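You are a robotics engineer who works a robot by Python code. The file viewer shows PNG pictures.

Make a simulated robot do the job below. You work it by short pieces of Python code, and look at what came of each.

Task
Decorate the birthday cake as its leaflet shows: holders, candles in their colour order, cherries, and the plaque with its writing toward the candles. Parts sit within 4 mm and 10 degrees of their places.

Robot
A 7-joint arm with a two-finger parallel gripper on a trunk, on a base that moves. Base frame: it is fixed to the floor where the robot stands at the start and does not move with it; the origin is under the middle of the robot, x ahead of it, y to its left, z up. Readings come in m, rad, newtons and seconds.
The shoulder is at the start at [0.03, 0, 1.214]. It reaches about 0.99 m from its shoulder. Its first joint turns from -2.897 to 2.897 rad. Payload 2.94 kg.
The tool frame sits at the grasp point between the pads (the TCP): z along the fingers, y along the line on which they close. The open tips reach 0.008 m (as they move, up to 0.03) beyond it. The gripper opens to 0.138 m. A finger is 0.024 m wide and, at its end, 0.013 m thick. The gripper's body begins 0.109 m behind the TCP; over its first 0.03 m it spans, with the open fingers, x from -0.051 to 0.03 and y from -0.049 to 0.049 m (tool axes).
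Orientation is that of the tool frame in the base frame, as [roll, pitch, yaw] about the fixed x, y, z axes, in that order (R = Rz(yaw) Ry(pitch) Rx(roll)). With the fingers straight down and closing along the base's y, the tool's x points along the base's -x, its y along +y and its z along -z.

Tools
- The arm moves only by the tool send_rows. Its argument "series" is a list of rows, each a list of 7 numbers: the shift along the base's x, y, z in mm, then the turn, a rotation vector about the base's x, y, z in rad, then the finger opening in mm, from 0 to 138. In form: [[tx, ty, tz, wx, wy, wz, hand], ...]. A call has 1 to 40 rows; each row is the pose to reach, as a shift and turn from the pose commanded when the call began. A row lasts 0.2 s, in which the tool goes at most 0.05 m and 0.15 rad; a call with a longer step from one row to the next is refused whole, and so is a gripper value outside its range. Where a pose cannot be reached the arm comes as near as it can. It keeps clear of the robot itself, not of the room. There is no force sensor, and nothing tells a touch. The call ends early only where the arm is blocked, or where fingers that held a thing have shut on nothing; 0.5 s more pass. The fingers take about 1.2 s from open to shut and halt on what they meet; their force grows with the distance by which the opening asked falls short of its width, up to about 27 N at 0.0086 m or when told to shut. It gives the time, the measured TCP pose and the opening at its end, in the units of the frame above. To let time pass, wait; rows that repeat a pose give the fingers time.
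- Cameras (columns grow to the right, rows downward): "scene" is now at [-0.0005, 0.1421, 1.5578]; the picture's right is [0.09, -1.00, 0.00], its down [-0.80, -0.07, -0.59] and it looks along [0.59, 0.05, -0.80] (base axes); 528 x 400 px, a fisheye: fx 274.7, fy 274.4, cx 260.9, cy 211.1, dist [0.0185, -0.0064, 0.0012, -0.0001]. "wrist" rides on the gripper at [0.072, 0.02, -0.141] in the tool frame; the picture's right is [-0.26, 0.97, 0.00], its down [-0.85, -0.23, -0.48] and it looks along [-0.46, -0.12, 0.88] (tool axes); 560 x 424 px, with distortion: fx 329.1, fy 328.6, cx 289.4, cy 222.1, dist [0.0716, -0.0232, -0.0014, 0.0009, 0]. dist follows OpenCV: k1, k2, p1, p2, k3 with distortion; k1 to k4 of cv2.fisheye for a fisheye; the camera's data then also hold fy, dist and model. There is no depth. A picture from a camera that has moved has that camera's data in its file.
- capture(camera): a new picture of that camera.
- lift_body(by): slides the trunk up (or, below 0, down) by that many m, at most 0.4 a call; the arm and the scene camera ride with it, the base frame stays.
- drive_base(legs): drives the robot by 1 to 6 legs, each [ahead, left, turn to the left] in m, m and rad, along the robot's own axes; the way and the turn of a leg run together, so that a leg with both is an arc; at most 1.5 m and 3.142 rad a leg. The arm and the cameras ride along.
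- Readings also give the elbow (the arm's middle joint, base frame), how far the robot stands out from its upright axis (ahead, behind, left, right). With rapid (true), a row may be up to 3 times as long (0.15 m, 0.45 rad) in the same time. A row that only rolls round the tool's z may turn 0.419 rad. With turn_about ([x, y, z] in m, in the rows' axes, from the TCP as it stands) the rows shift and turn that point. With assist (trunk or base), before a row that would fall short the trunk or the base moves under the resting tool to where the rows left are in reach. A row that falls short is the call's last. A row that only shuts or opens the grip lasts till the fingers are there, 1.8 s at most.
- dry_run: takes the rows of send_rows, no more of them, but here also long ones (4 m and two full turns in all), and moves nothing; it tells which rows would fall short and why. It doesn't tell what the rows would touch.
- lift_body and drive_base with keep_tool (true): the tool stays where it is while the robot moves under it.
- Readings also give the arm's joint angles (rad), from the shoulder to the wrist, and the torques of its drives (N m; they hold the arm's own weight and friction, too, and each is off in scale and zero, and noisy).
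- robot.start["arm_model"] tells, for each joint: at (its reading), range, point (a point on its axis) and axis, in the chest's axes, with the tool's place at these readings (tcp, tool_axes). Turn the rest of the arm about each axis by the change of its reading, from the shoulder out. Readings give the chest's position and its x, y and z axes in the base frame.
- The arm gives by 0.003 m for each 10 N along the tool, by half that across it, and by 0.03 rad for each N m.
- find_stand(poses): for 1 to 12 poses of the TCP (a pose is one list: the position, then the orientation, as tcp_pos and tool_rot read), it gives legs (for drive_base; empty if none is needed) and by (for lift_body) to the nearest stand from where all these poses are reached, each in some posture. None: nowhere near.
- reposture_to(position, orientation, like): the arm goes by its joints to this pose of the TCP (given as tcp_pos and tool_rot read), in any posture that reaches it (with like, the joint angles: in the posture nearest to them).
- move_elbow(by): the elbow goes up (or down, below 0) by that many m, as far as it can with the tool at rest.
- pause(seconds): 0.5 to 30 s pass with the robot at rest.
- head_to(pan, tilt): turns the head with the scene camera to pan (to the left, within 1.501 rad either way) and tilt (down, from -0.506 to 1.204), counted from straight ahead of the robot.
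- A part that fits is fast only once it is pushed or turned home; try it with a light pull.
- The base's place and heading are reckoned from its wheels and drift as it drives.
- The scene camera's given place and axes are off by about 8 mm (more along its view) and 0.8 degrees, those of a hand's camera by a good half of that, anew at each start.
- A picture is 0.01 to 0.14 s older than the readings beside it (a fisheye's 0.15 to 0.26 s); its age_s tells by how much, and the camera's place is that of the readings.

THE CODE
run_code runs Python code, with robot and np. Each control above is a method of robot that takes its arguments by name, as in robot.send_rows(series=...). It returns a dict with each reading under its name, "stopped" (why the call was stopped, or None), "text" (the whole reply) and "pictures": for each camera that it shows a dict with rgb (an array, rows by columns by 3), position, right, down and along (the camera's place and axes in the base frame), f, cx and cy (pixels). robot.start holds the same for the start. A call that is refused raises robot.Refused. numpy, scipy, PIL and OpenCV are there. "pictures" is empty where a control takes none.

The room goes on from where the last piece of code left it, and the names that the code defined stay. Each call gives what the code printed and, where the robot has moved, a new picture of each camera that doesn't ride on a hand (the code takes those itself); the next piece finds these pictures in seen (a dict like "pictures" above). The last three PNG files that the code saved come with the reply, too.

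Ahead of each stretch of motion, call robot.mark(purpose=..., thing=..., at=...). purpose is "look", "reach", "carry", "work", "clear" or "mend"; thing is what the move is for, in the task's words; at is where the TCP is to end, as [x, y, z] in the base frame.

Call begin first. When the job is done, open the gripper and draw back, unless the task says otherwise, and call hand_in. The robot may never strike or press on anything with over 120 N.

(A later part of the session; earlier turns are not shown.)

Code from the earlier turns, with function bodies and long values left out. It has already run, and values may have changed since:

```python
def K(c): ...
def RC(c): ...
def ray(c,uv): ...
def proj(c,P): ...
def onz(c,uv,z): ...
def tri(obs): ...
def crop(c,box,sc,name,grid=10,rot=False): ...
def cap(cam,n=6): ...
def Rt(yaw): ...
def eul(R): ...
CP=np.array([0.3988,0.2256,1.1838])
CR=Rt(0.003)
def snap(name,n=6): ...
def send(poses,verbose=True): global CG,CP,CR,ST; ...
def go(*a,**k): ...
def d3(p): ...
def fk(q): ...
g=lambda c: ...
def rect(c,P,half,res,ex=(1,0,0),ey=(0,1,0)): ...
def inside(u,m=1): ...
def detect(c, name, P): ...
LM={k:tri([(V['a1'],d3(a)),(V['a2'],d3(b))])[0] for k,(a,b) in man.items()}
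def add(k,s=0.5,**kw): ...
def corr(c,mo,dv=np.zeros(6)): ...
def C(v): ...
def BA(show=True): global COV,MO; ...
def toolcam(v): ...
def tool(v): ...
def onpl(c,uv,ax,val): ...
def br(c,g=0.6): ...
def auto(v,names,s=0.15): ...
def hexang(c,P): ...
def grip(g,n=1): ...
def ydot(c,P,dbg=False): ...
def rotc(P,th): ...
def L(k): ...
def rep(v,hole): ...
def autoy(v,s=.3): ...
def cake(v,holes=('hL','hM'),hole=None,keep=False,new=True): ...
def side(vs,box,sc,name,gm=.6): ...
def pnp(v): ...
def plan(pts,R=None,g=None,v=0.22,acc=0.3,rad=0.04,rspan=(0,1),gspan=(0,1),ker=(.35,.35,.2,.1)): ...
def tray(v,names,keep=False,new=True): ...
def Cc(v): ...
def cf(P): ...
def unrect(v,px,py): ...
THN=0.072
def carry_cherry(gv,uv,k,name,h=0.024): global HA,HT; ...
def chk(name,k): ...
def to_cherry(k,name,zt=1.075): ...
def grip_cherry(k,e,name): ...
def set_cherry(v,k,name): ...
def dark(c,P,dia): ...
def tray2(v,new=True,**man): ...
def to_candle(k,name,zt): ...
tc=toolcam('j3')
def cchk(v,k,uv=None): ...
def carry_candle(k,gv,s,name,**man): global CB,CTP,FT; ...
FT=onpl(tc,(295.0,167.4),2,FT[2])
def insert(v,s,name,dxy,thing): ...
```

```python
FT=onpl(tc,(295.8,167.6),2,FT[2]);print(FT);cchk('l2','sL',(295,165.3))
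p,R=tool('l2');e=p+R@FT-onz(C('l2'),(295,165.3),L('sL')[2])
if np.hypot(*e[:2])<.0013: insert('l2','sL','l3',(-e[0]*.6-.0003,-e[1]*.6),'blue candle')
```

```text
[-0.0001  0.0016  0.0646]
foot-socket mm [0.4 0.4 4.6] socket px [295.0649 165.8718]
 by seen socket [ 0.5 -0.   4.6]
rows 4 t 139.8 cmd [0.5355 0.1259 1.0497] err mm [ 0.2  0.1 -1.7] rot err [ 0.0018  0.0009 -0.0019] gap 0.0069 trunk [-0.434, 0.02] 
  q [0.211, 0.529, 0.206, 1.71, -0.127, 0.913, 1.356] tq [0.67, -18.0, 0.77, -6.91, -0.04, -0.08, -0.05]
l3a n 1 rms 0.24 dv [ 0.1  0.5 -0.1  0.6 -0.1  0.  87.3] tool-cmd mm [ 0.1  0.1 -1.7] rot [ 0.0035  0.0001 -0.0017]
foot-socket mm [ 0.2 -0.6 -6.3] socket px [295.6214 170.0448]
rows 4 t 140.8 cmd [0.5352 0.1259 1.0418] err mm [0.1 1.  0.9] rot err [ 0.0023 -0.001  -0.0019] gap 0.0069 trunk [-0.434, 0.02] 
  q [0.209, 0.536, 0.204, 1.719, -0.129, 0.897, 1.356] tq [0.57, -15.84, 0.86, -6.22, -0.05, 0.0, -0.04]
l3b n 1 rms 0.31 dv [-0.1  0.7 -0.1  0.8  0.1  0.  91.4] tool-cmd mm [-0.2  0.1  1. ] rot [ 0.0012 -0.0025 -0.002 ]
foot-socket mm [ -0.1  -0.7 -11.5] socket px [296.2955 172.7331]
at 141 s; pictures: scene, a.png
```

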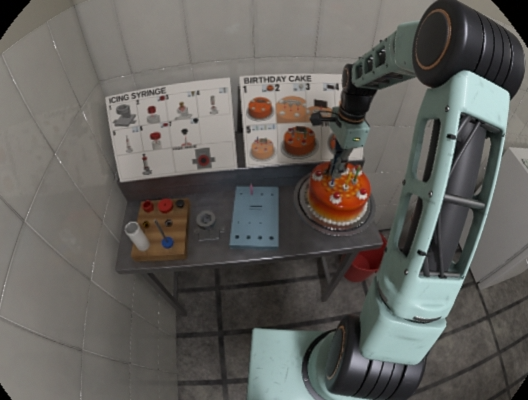

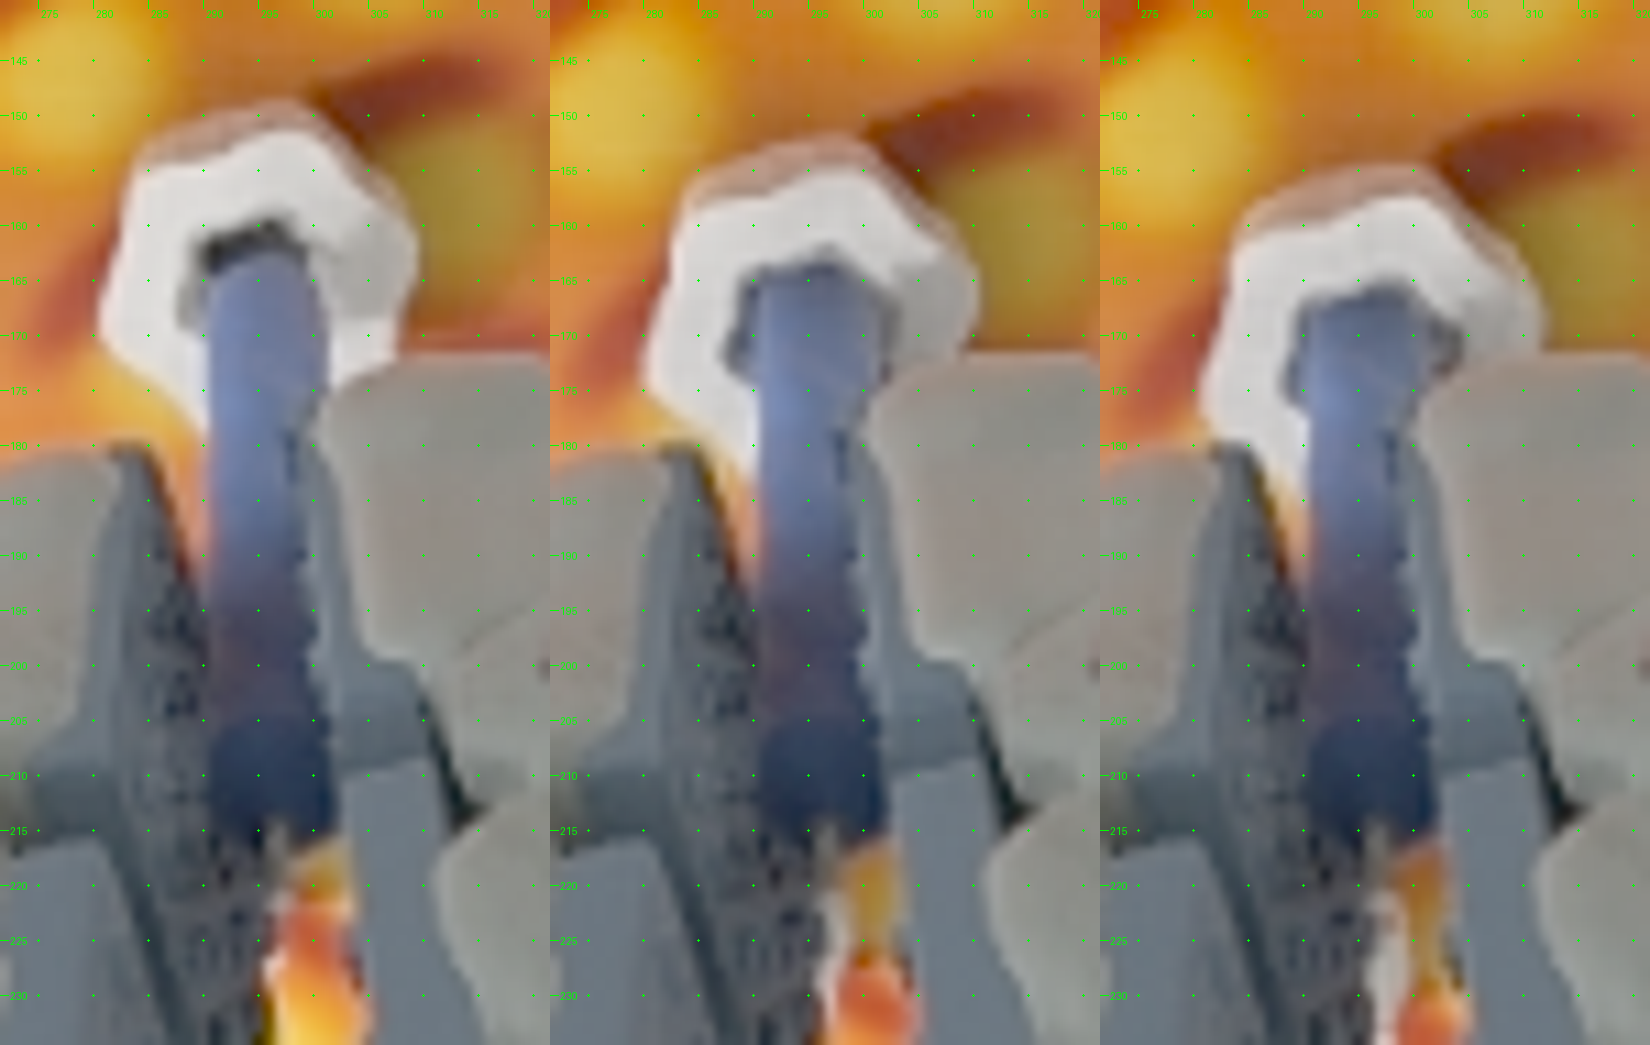

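```python
robot.mark(purpose='clear',thing='blue candle',at=[0.505,0.16,1.18])
send([(CP+[0.0001,0.0001,.0015],CR,22)]*3)
go([(CP[0],CP[1],1.13),(0.505,0.16,1.18)],g=138,rad=0.03,gspan=(.36,.7))
c=cake('m1',(),None,True)
S=cap('scene',10);crop(S,(220,70,390,255),7,'b.png',grid=0)
crop(c,(230,110,450,340),6,'a.png')
```

```text
rows 3 t 141.5 cmd [0.5353 0.126  1.0433] err mm [-0.9 -0.  -1.4] rot err [ 0.0038  0.0014 -0.0019] gap 0.022 trunk [-0.434, 0.02] 
  q [0.209, 0.538, 0.202, 1.719, -0.129, 0.897, 1.356] tq [0.38, -18.11, 1.13, -6.43, -0.12, -0.08, 0.02]
rows 11 t 143.9 cmd [0.505 0.16  1.18 ] err mm [ 1.1 -1.2 -0.2] rot err [ 0.0016 -0.0022 -0.0049] gap 0.1376 trunk [-0.434, 0.02] 
  q [0.168, 0.298, 0.225, 1.655, -0.07, 1.194, 1.386] tq [0.06, -14.83, 0.58, -7.65, -0.03, 0.04, -0.03]
m1 n 9 rms 0.35 dv [ 0.2  0.4  0.1  0.7 -0.5  0.3 76.6] tool-cmd mm [ 1.3  0.7 -1. ] rot [ 0.0026 -0.0014 -0.0011]
at 144 s; pictures: scene, w.png, b.png, a.png
```

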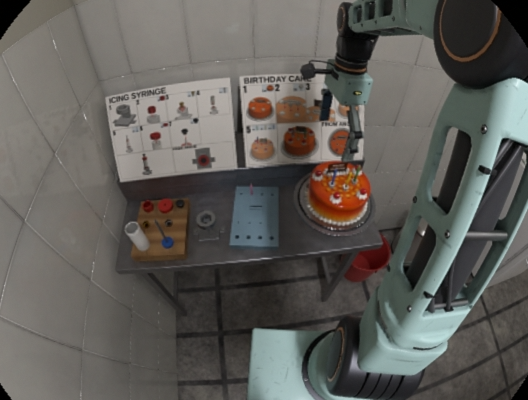

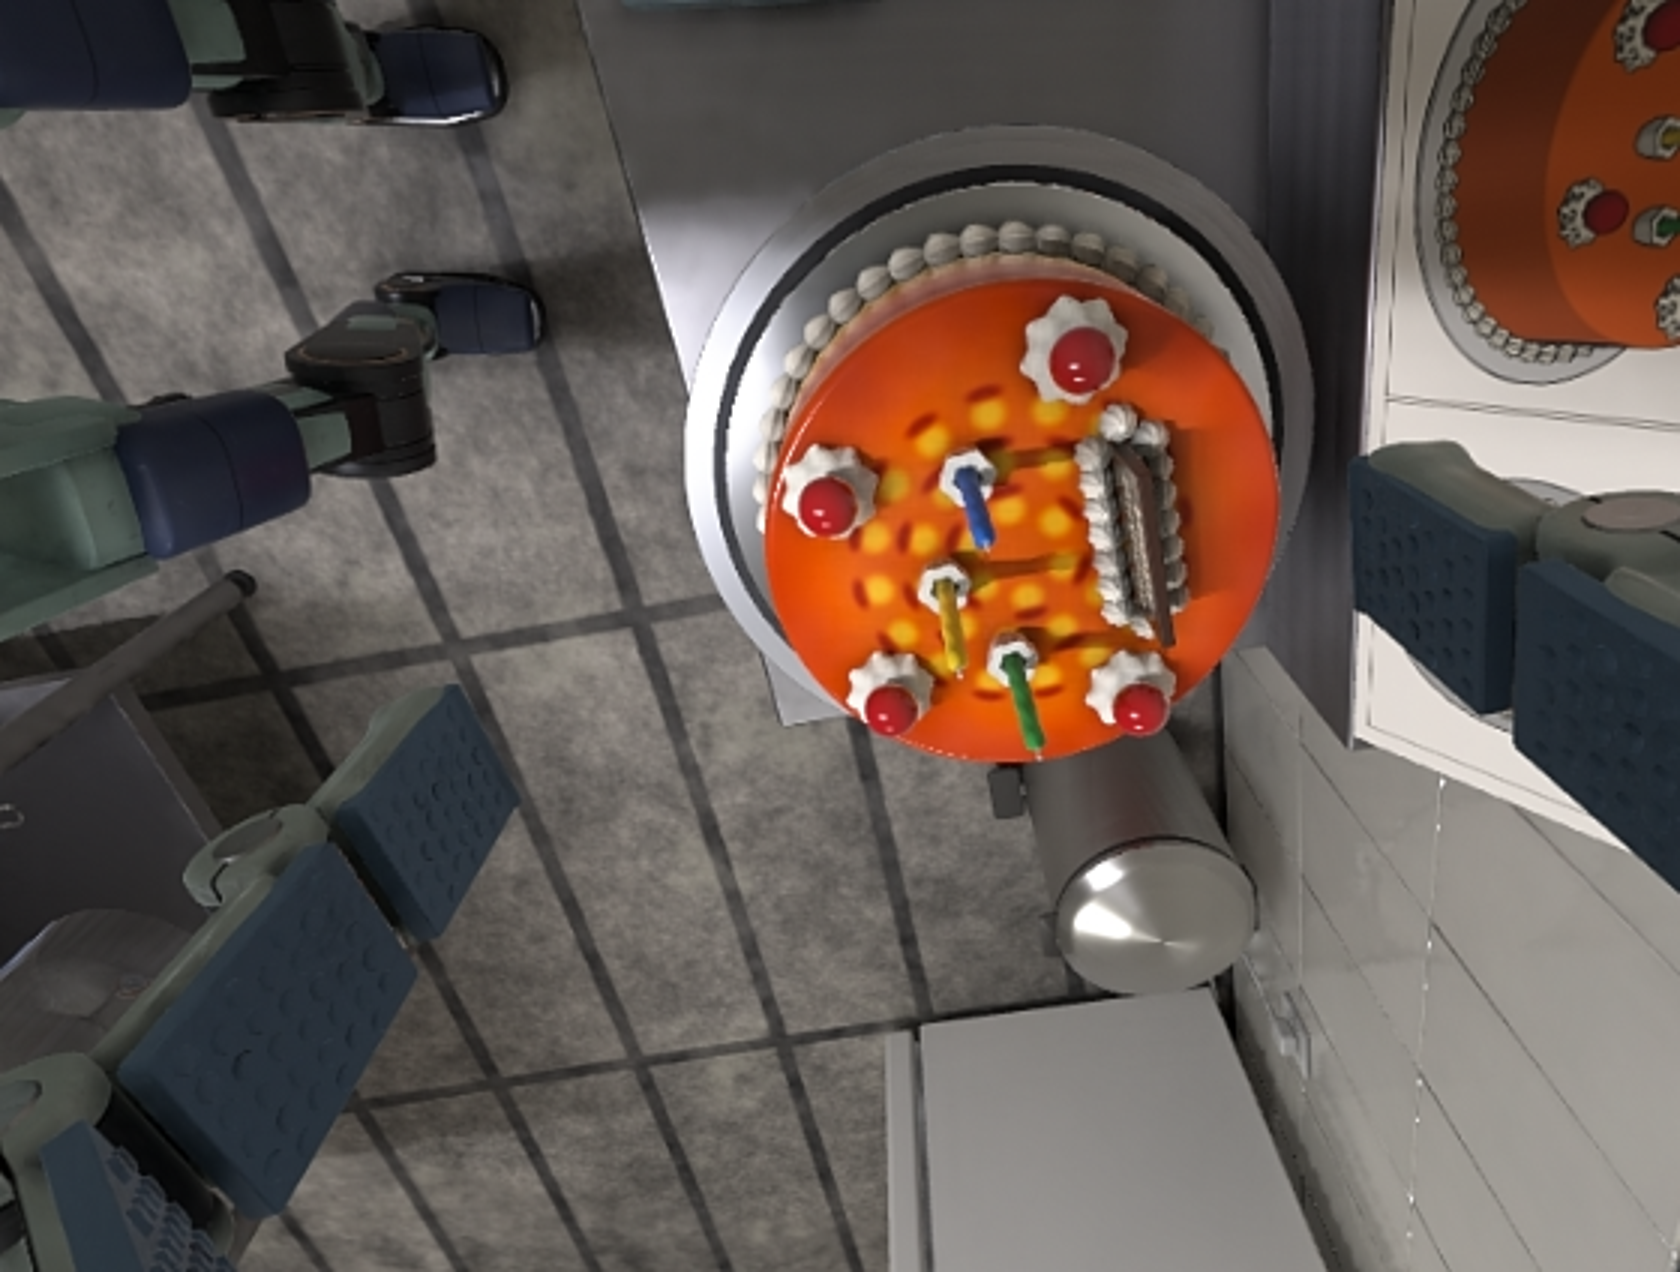

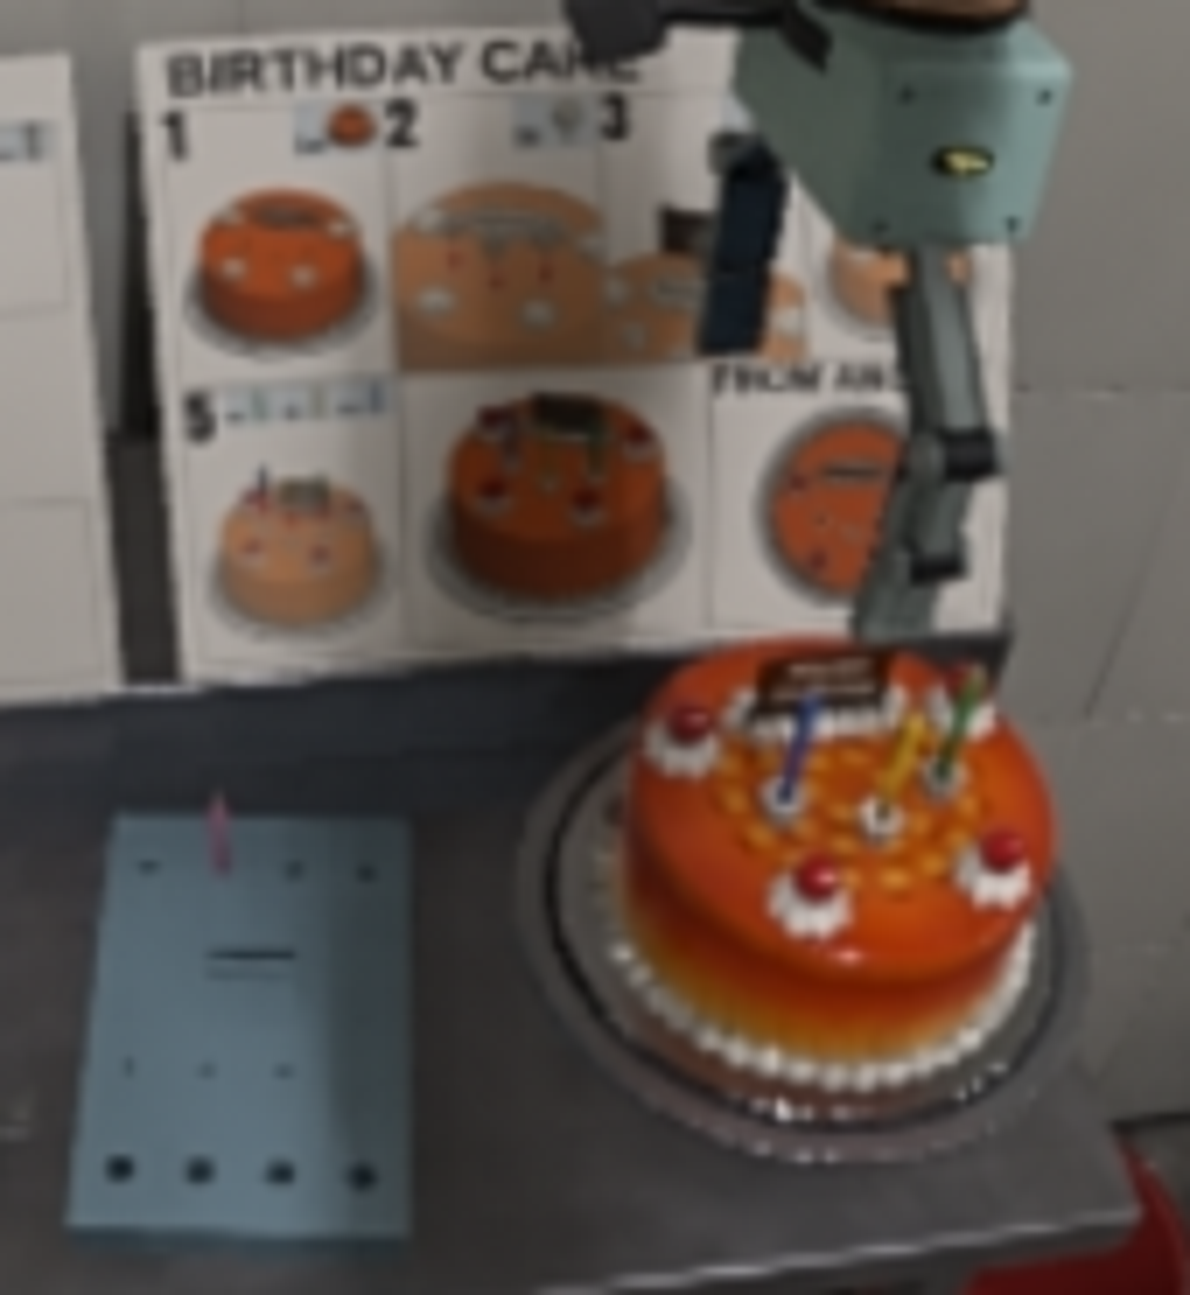

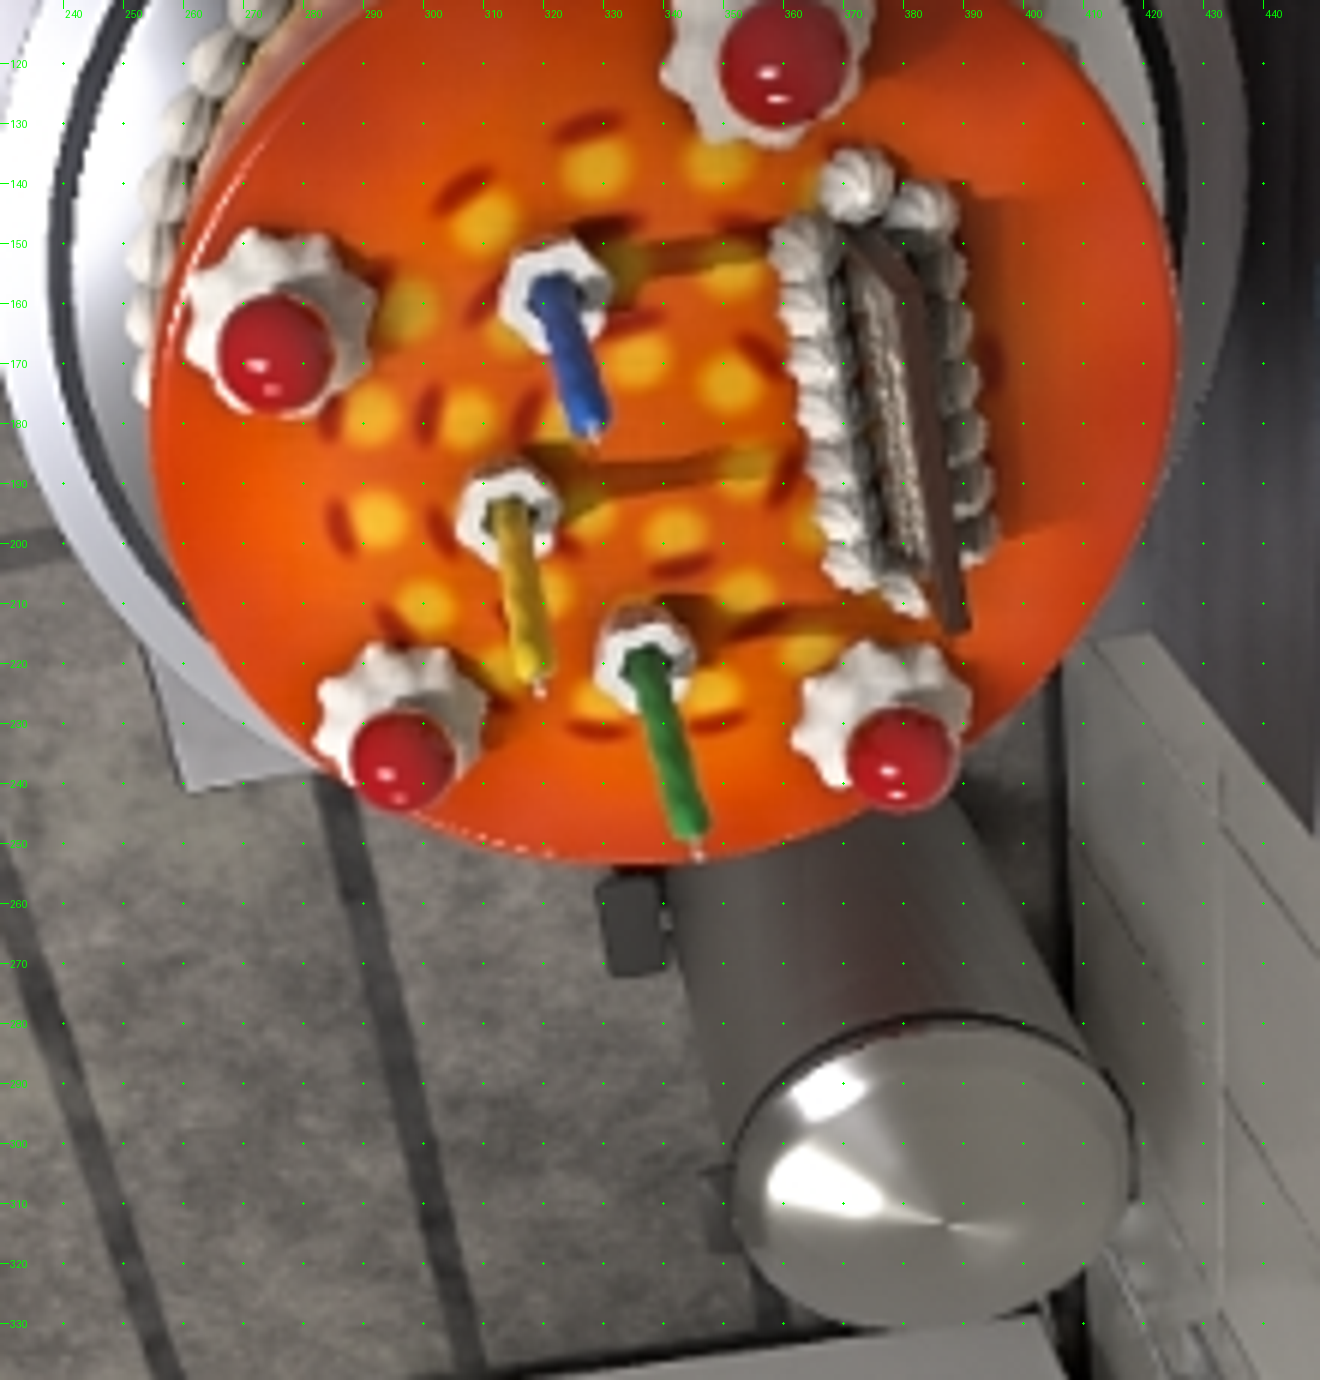

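```python
c=Cc('m1')
for n,uv,h,k in [('blue wick',(328.6,183.2),.079,'hL'),('yellow wick',(319.4,224.7),.079,'hM'),('green wick',(346,252),.079,'hR'),('holder L',(322,158.8),.013,'hL'),('holder M',(314.2,195.3),.013,'hM'),('holder R',(336.8,220.3),.013,'hR'),('cherry BL',(360.3,119.7),.0187,'rBL'),('cherry FL',(275.3,168.5),.0187,'rFL'),('cherry FR',(296.5,236.3),.0187,'rFR'),('cherry BR',(379.7,236),.0187,'rBR')]:
    print(n,np.round((cf(onz(c,uv,.9767+h))-cf(LM[k]))[:2],1))
print('plaque top ends',cf(onz(c,(380.5,156.3),.9767+.0395)),cf(onz(c,(389,215),.9767+.0395)),'slot',cf(LM['slot']),'cake turned deg',np.degrees(THN))
```

```text
blue wick [-0.1 -0.6]
yellow wick [ 1.2 -0.3]
green wick [1.  1.7]
holder L [0. 0.]
holder M [0.8 0.2]
holder R [0.4 1.2]
cherry BL [ 0.1 -0.5]
cherry FL [0.5 0.1]
cherry FR [ 0.4 -0.1]
cherry BR [-0.2  0.1]
plaque top ends [41.8 33.2 39.5] [ 41.5 -31.2  39.5] slot [42.1 -0.6  0. ] cake turned deg 4.3861781746958695
at 144 s; pictures: none, as the robot has not moved
```

Request:
hand_in()

```text
Handed in.
```

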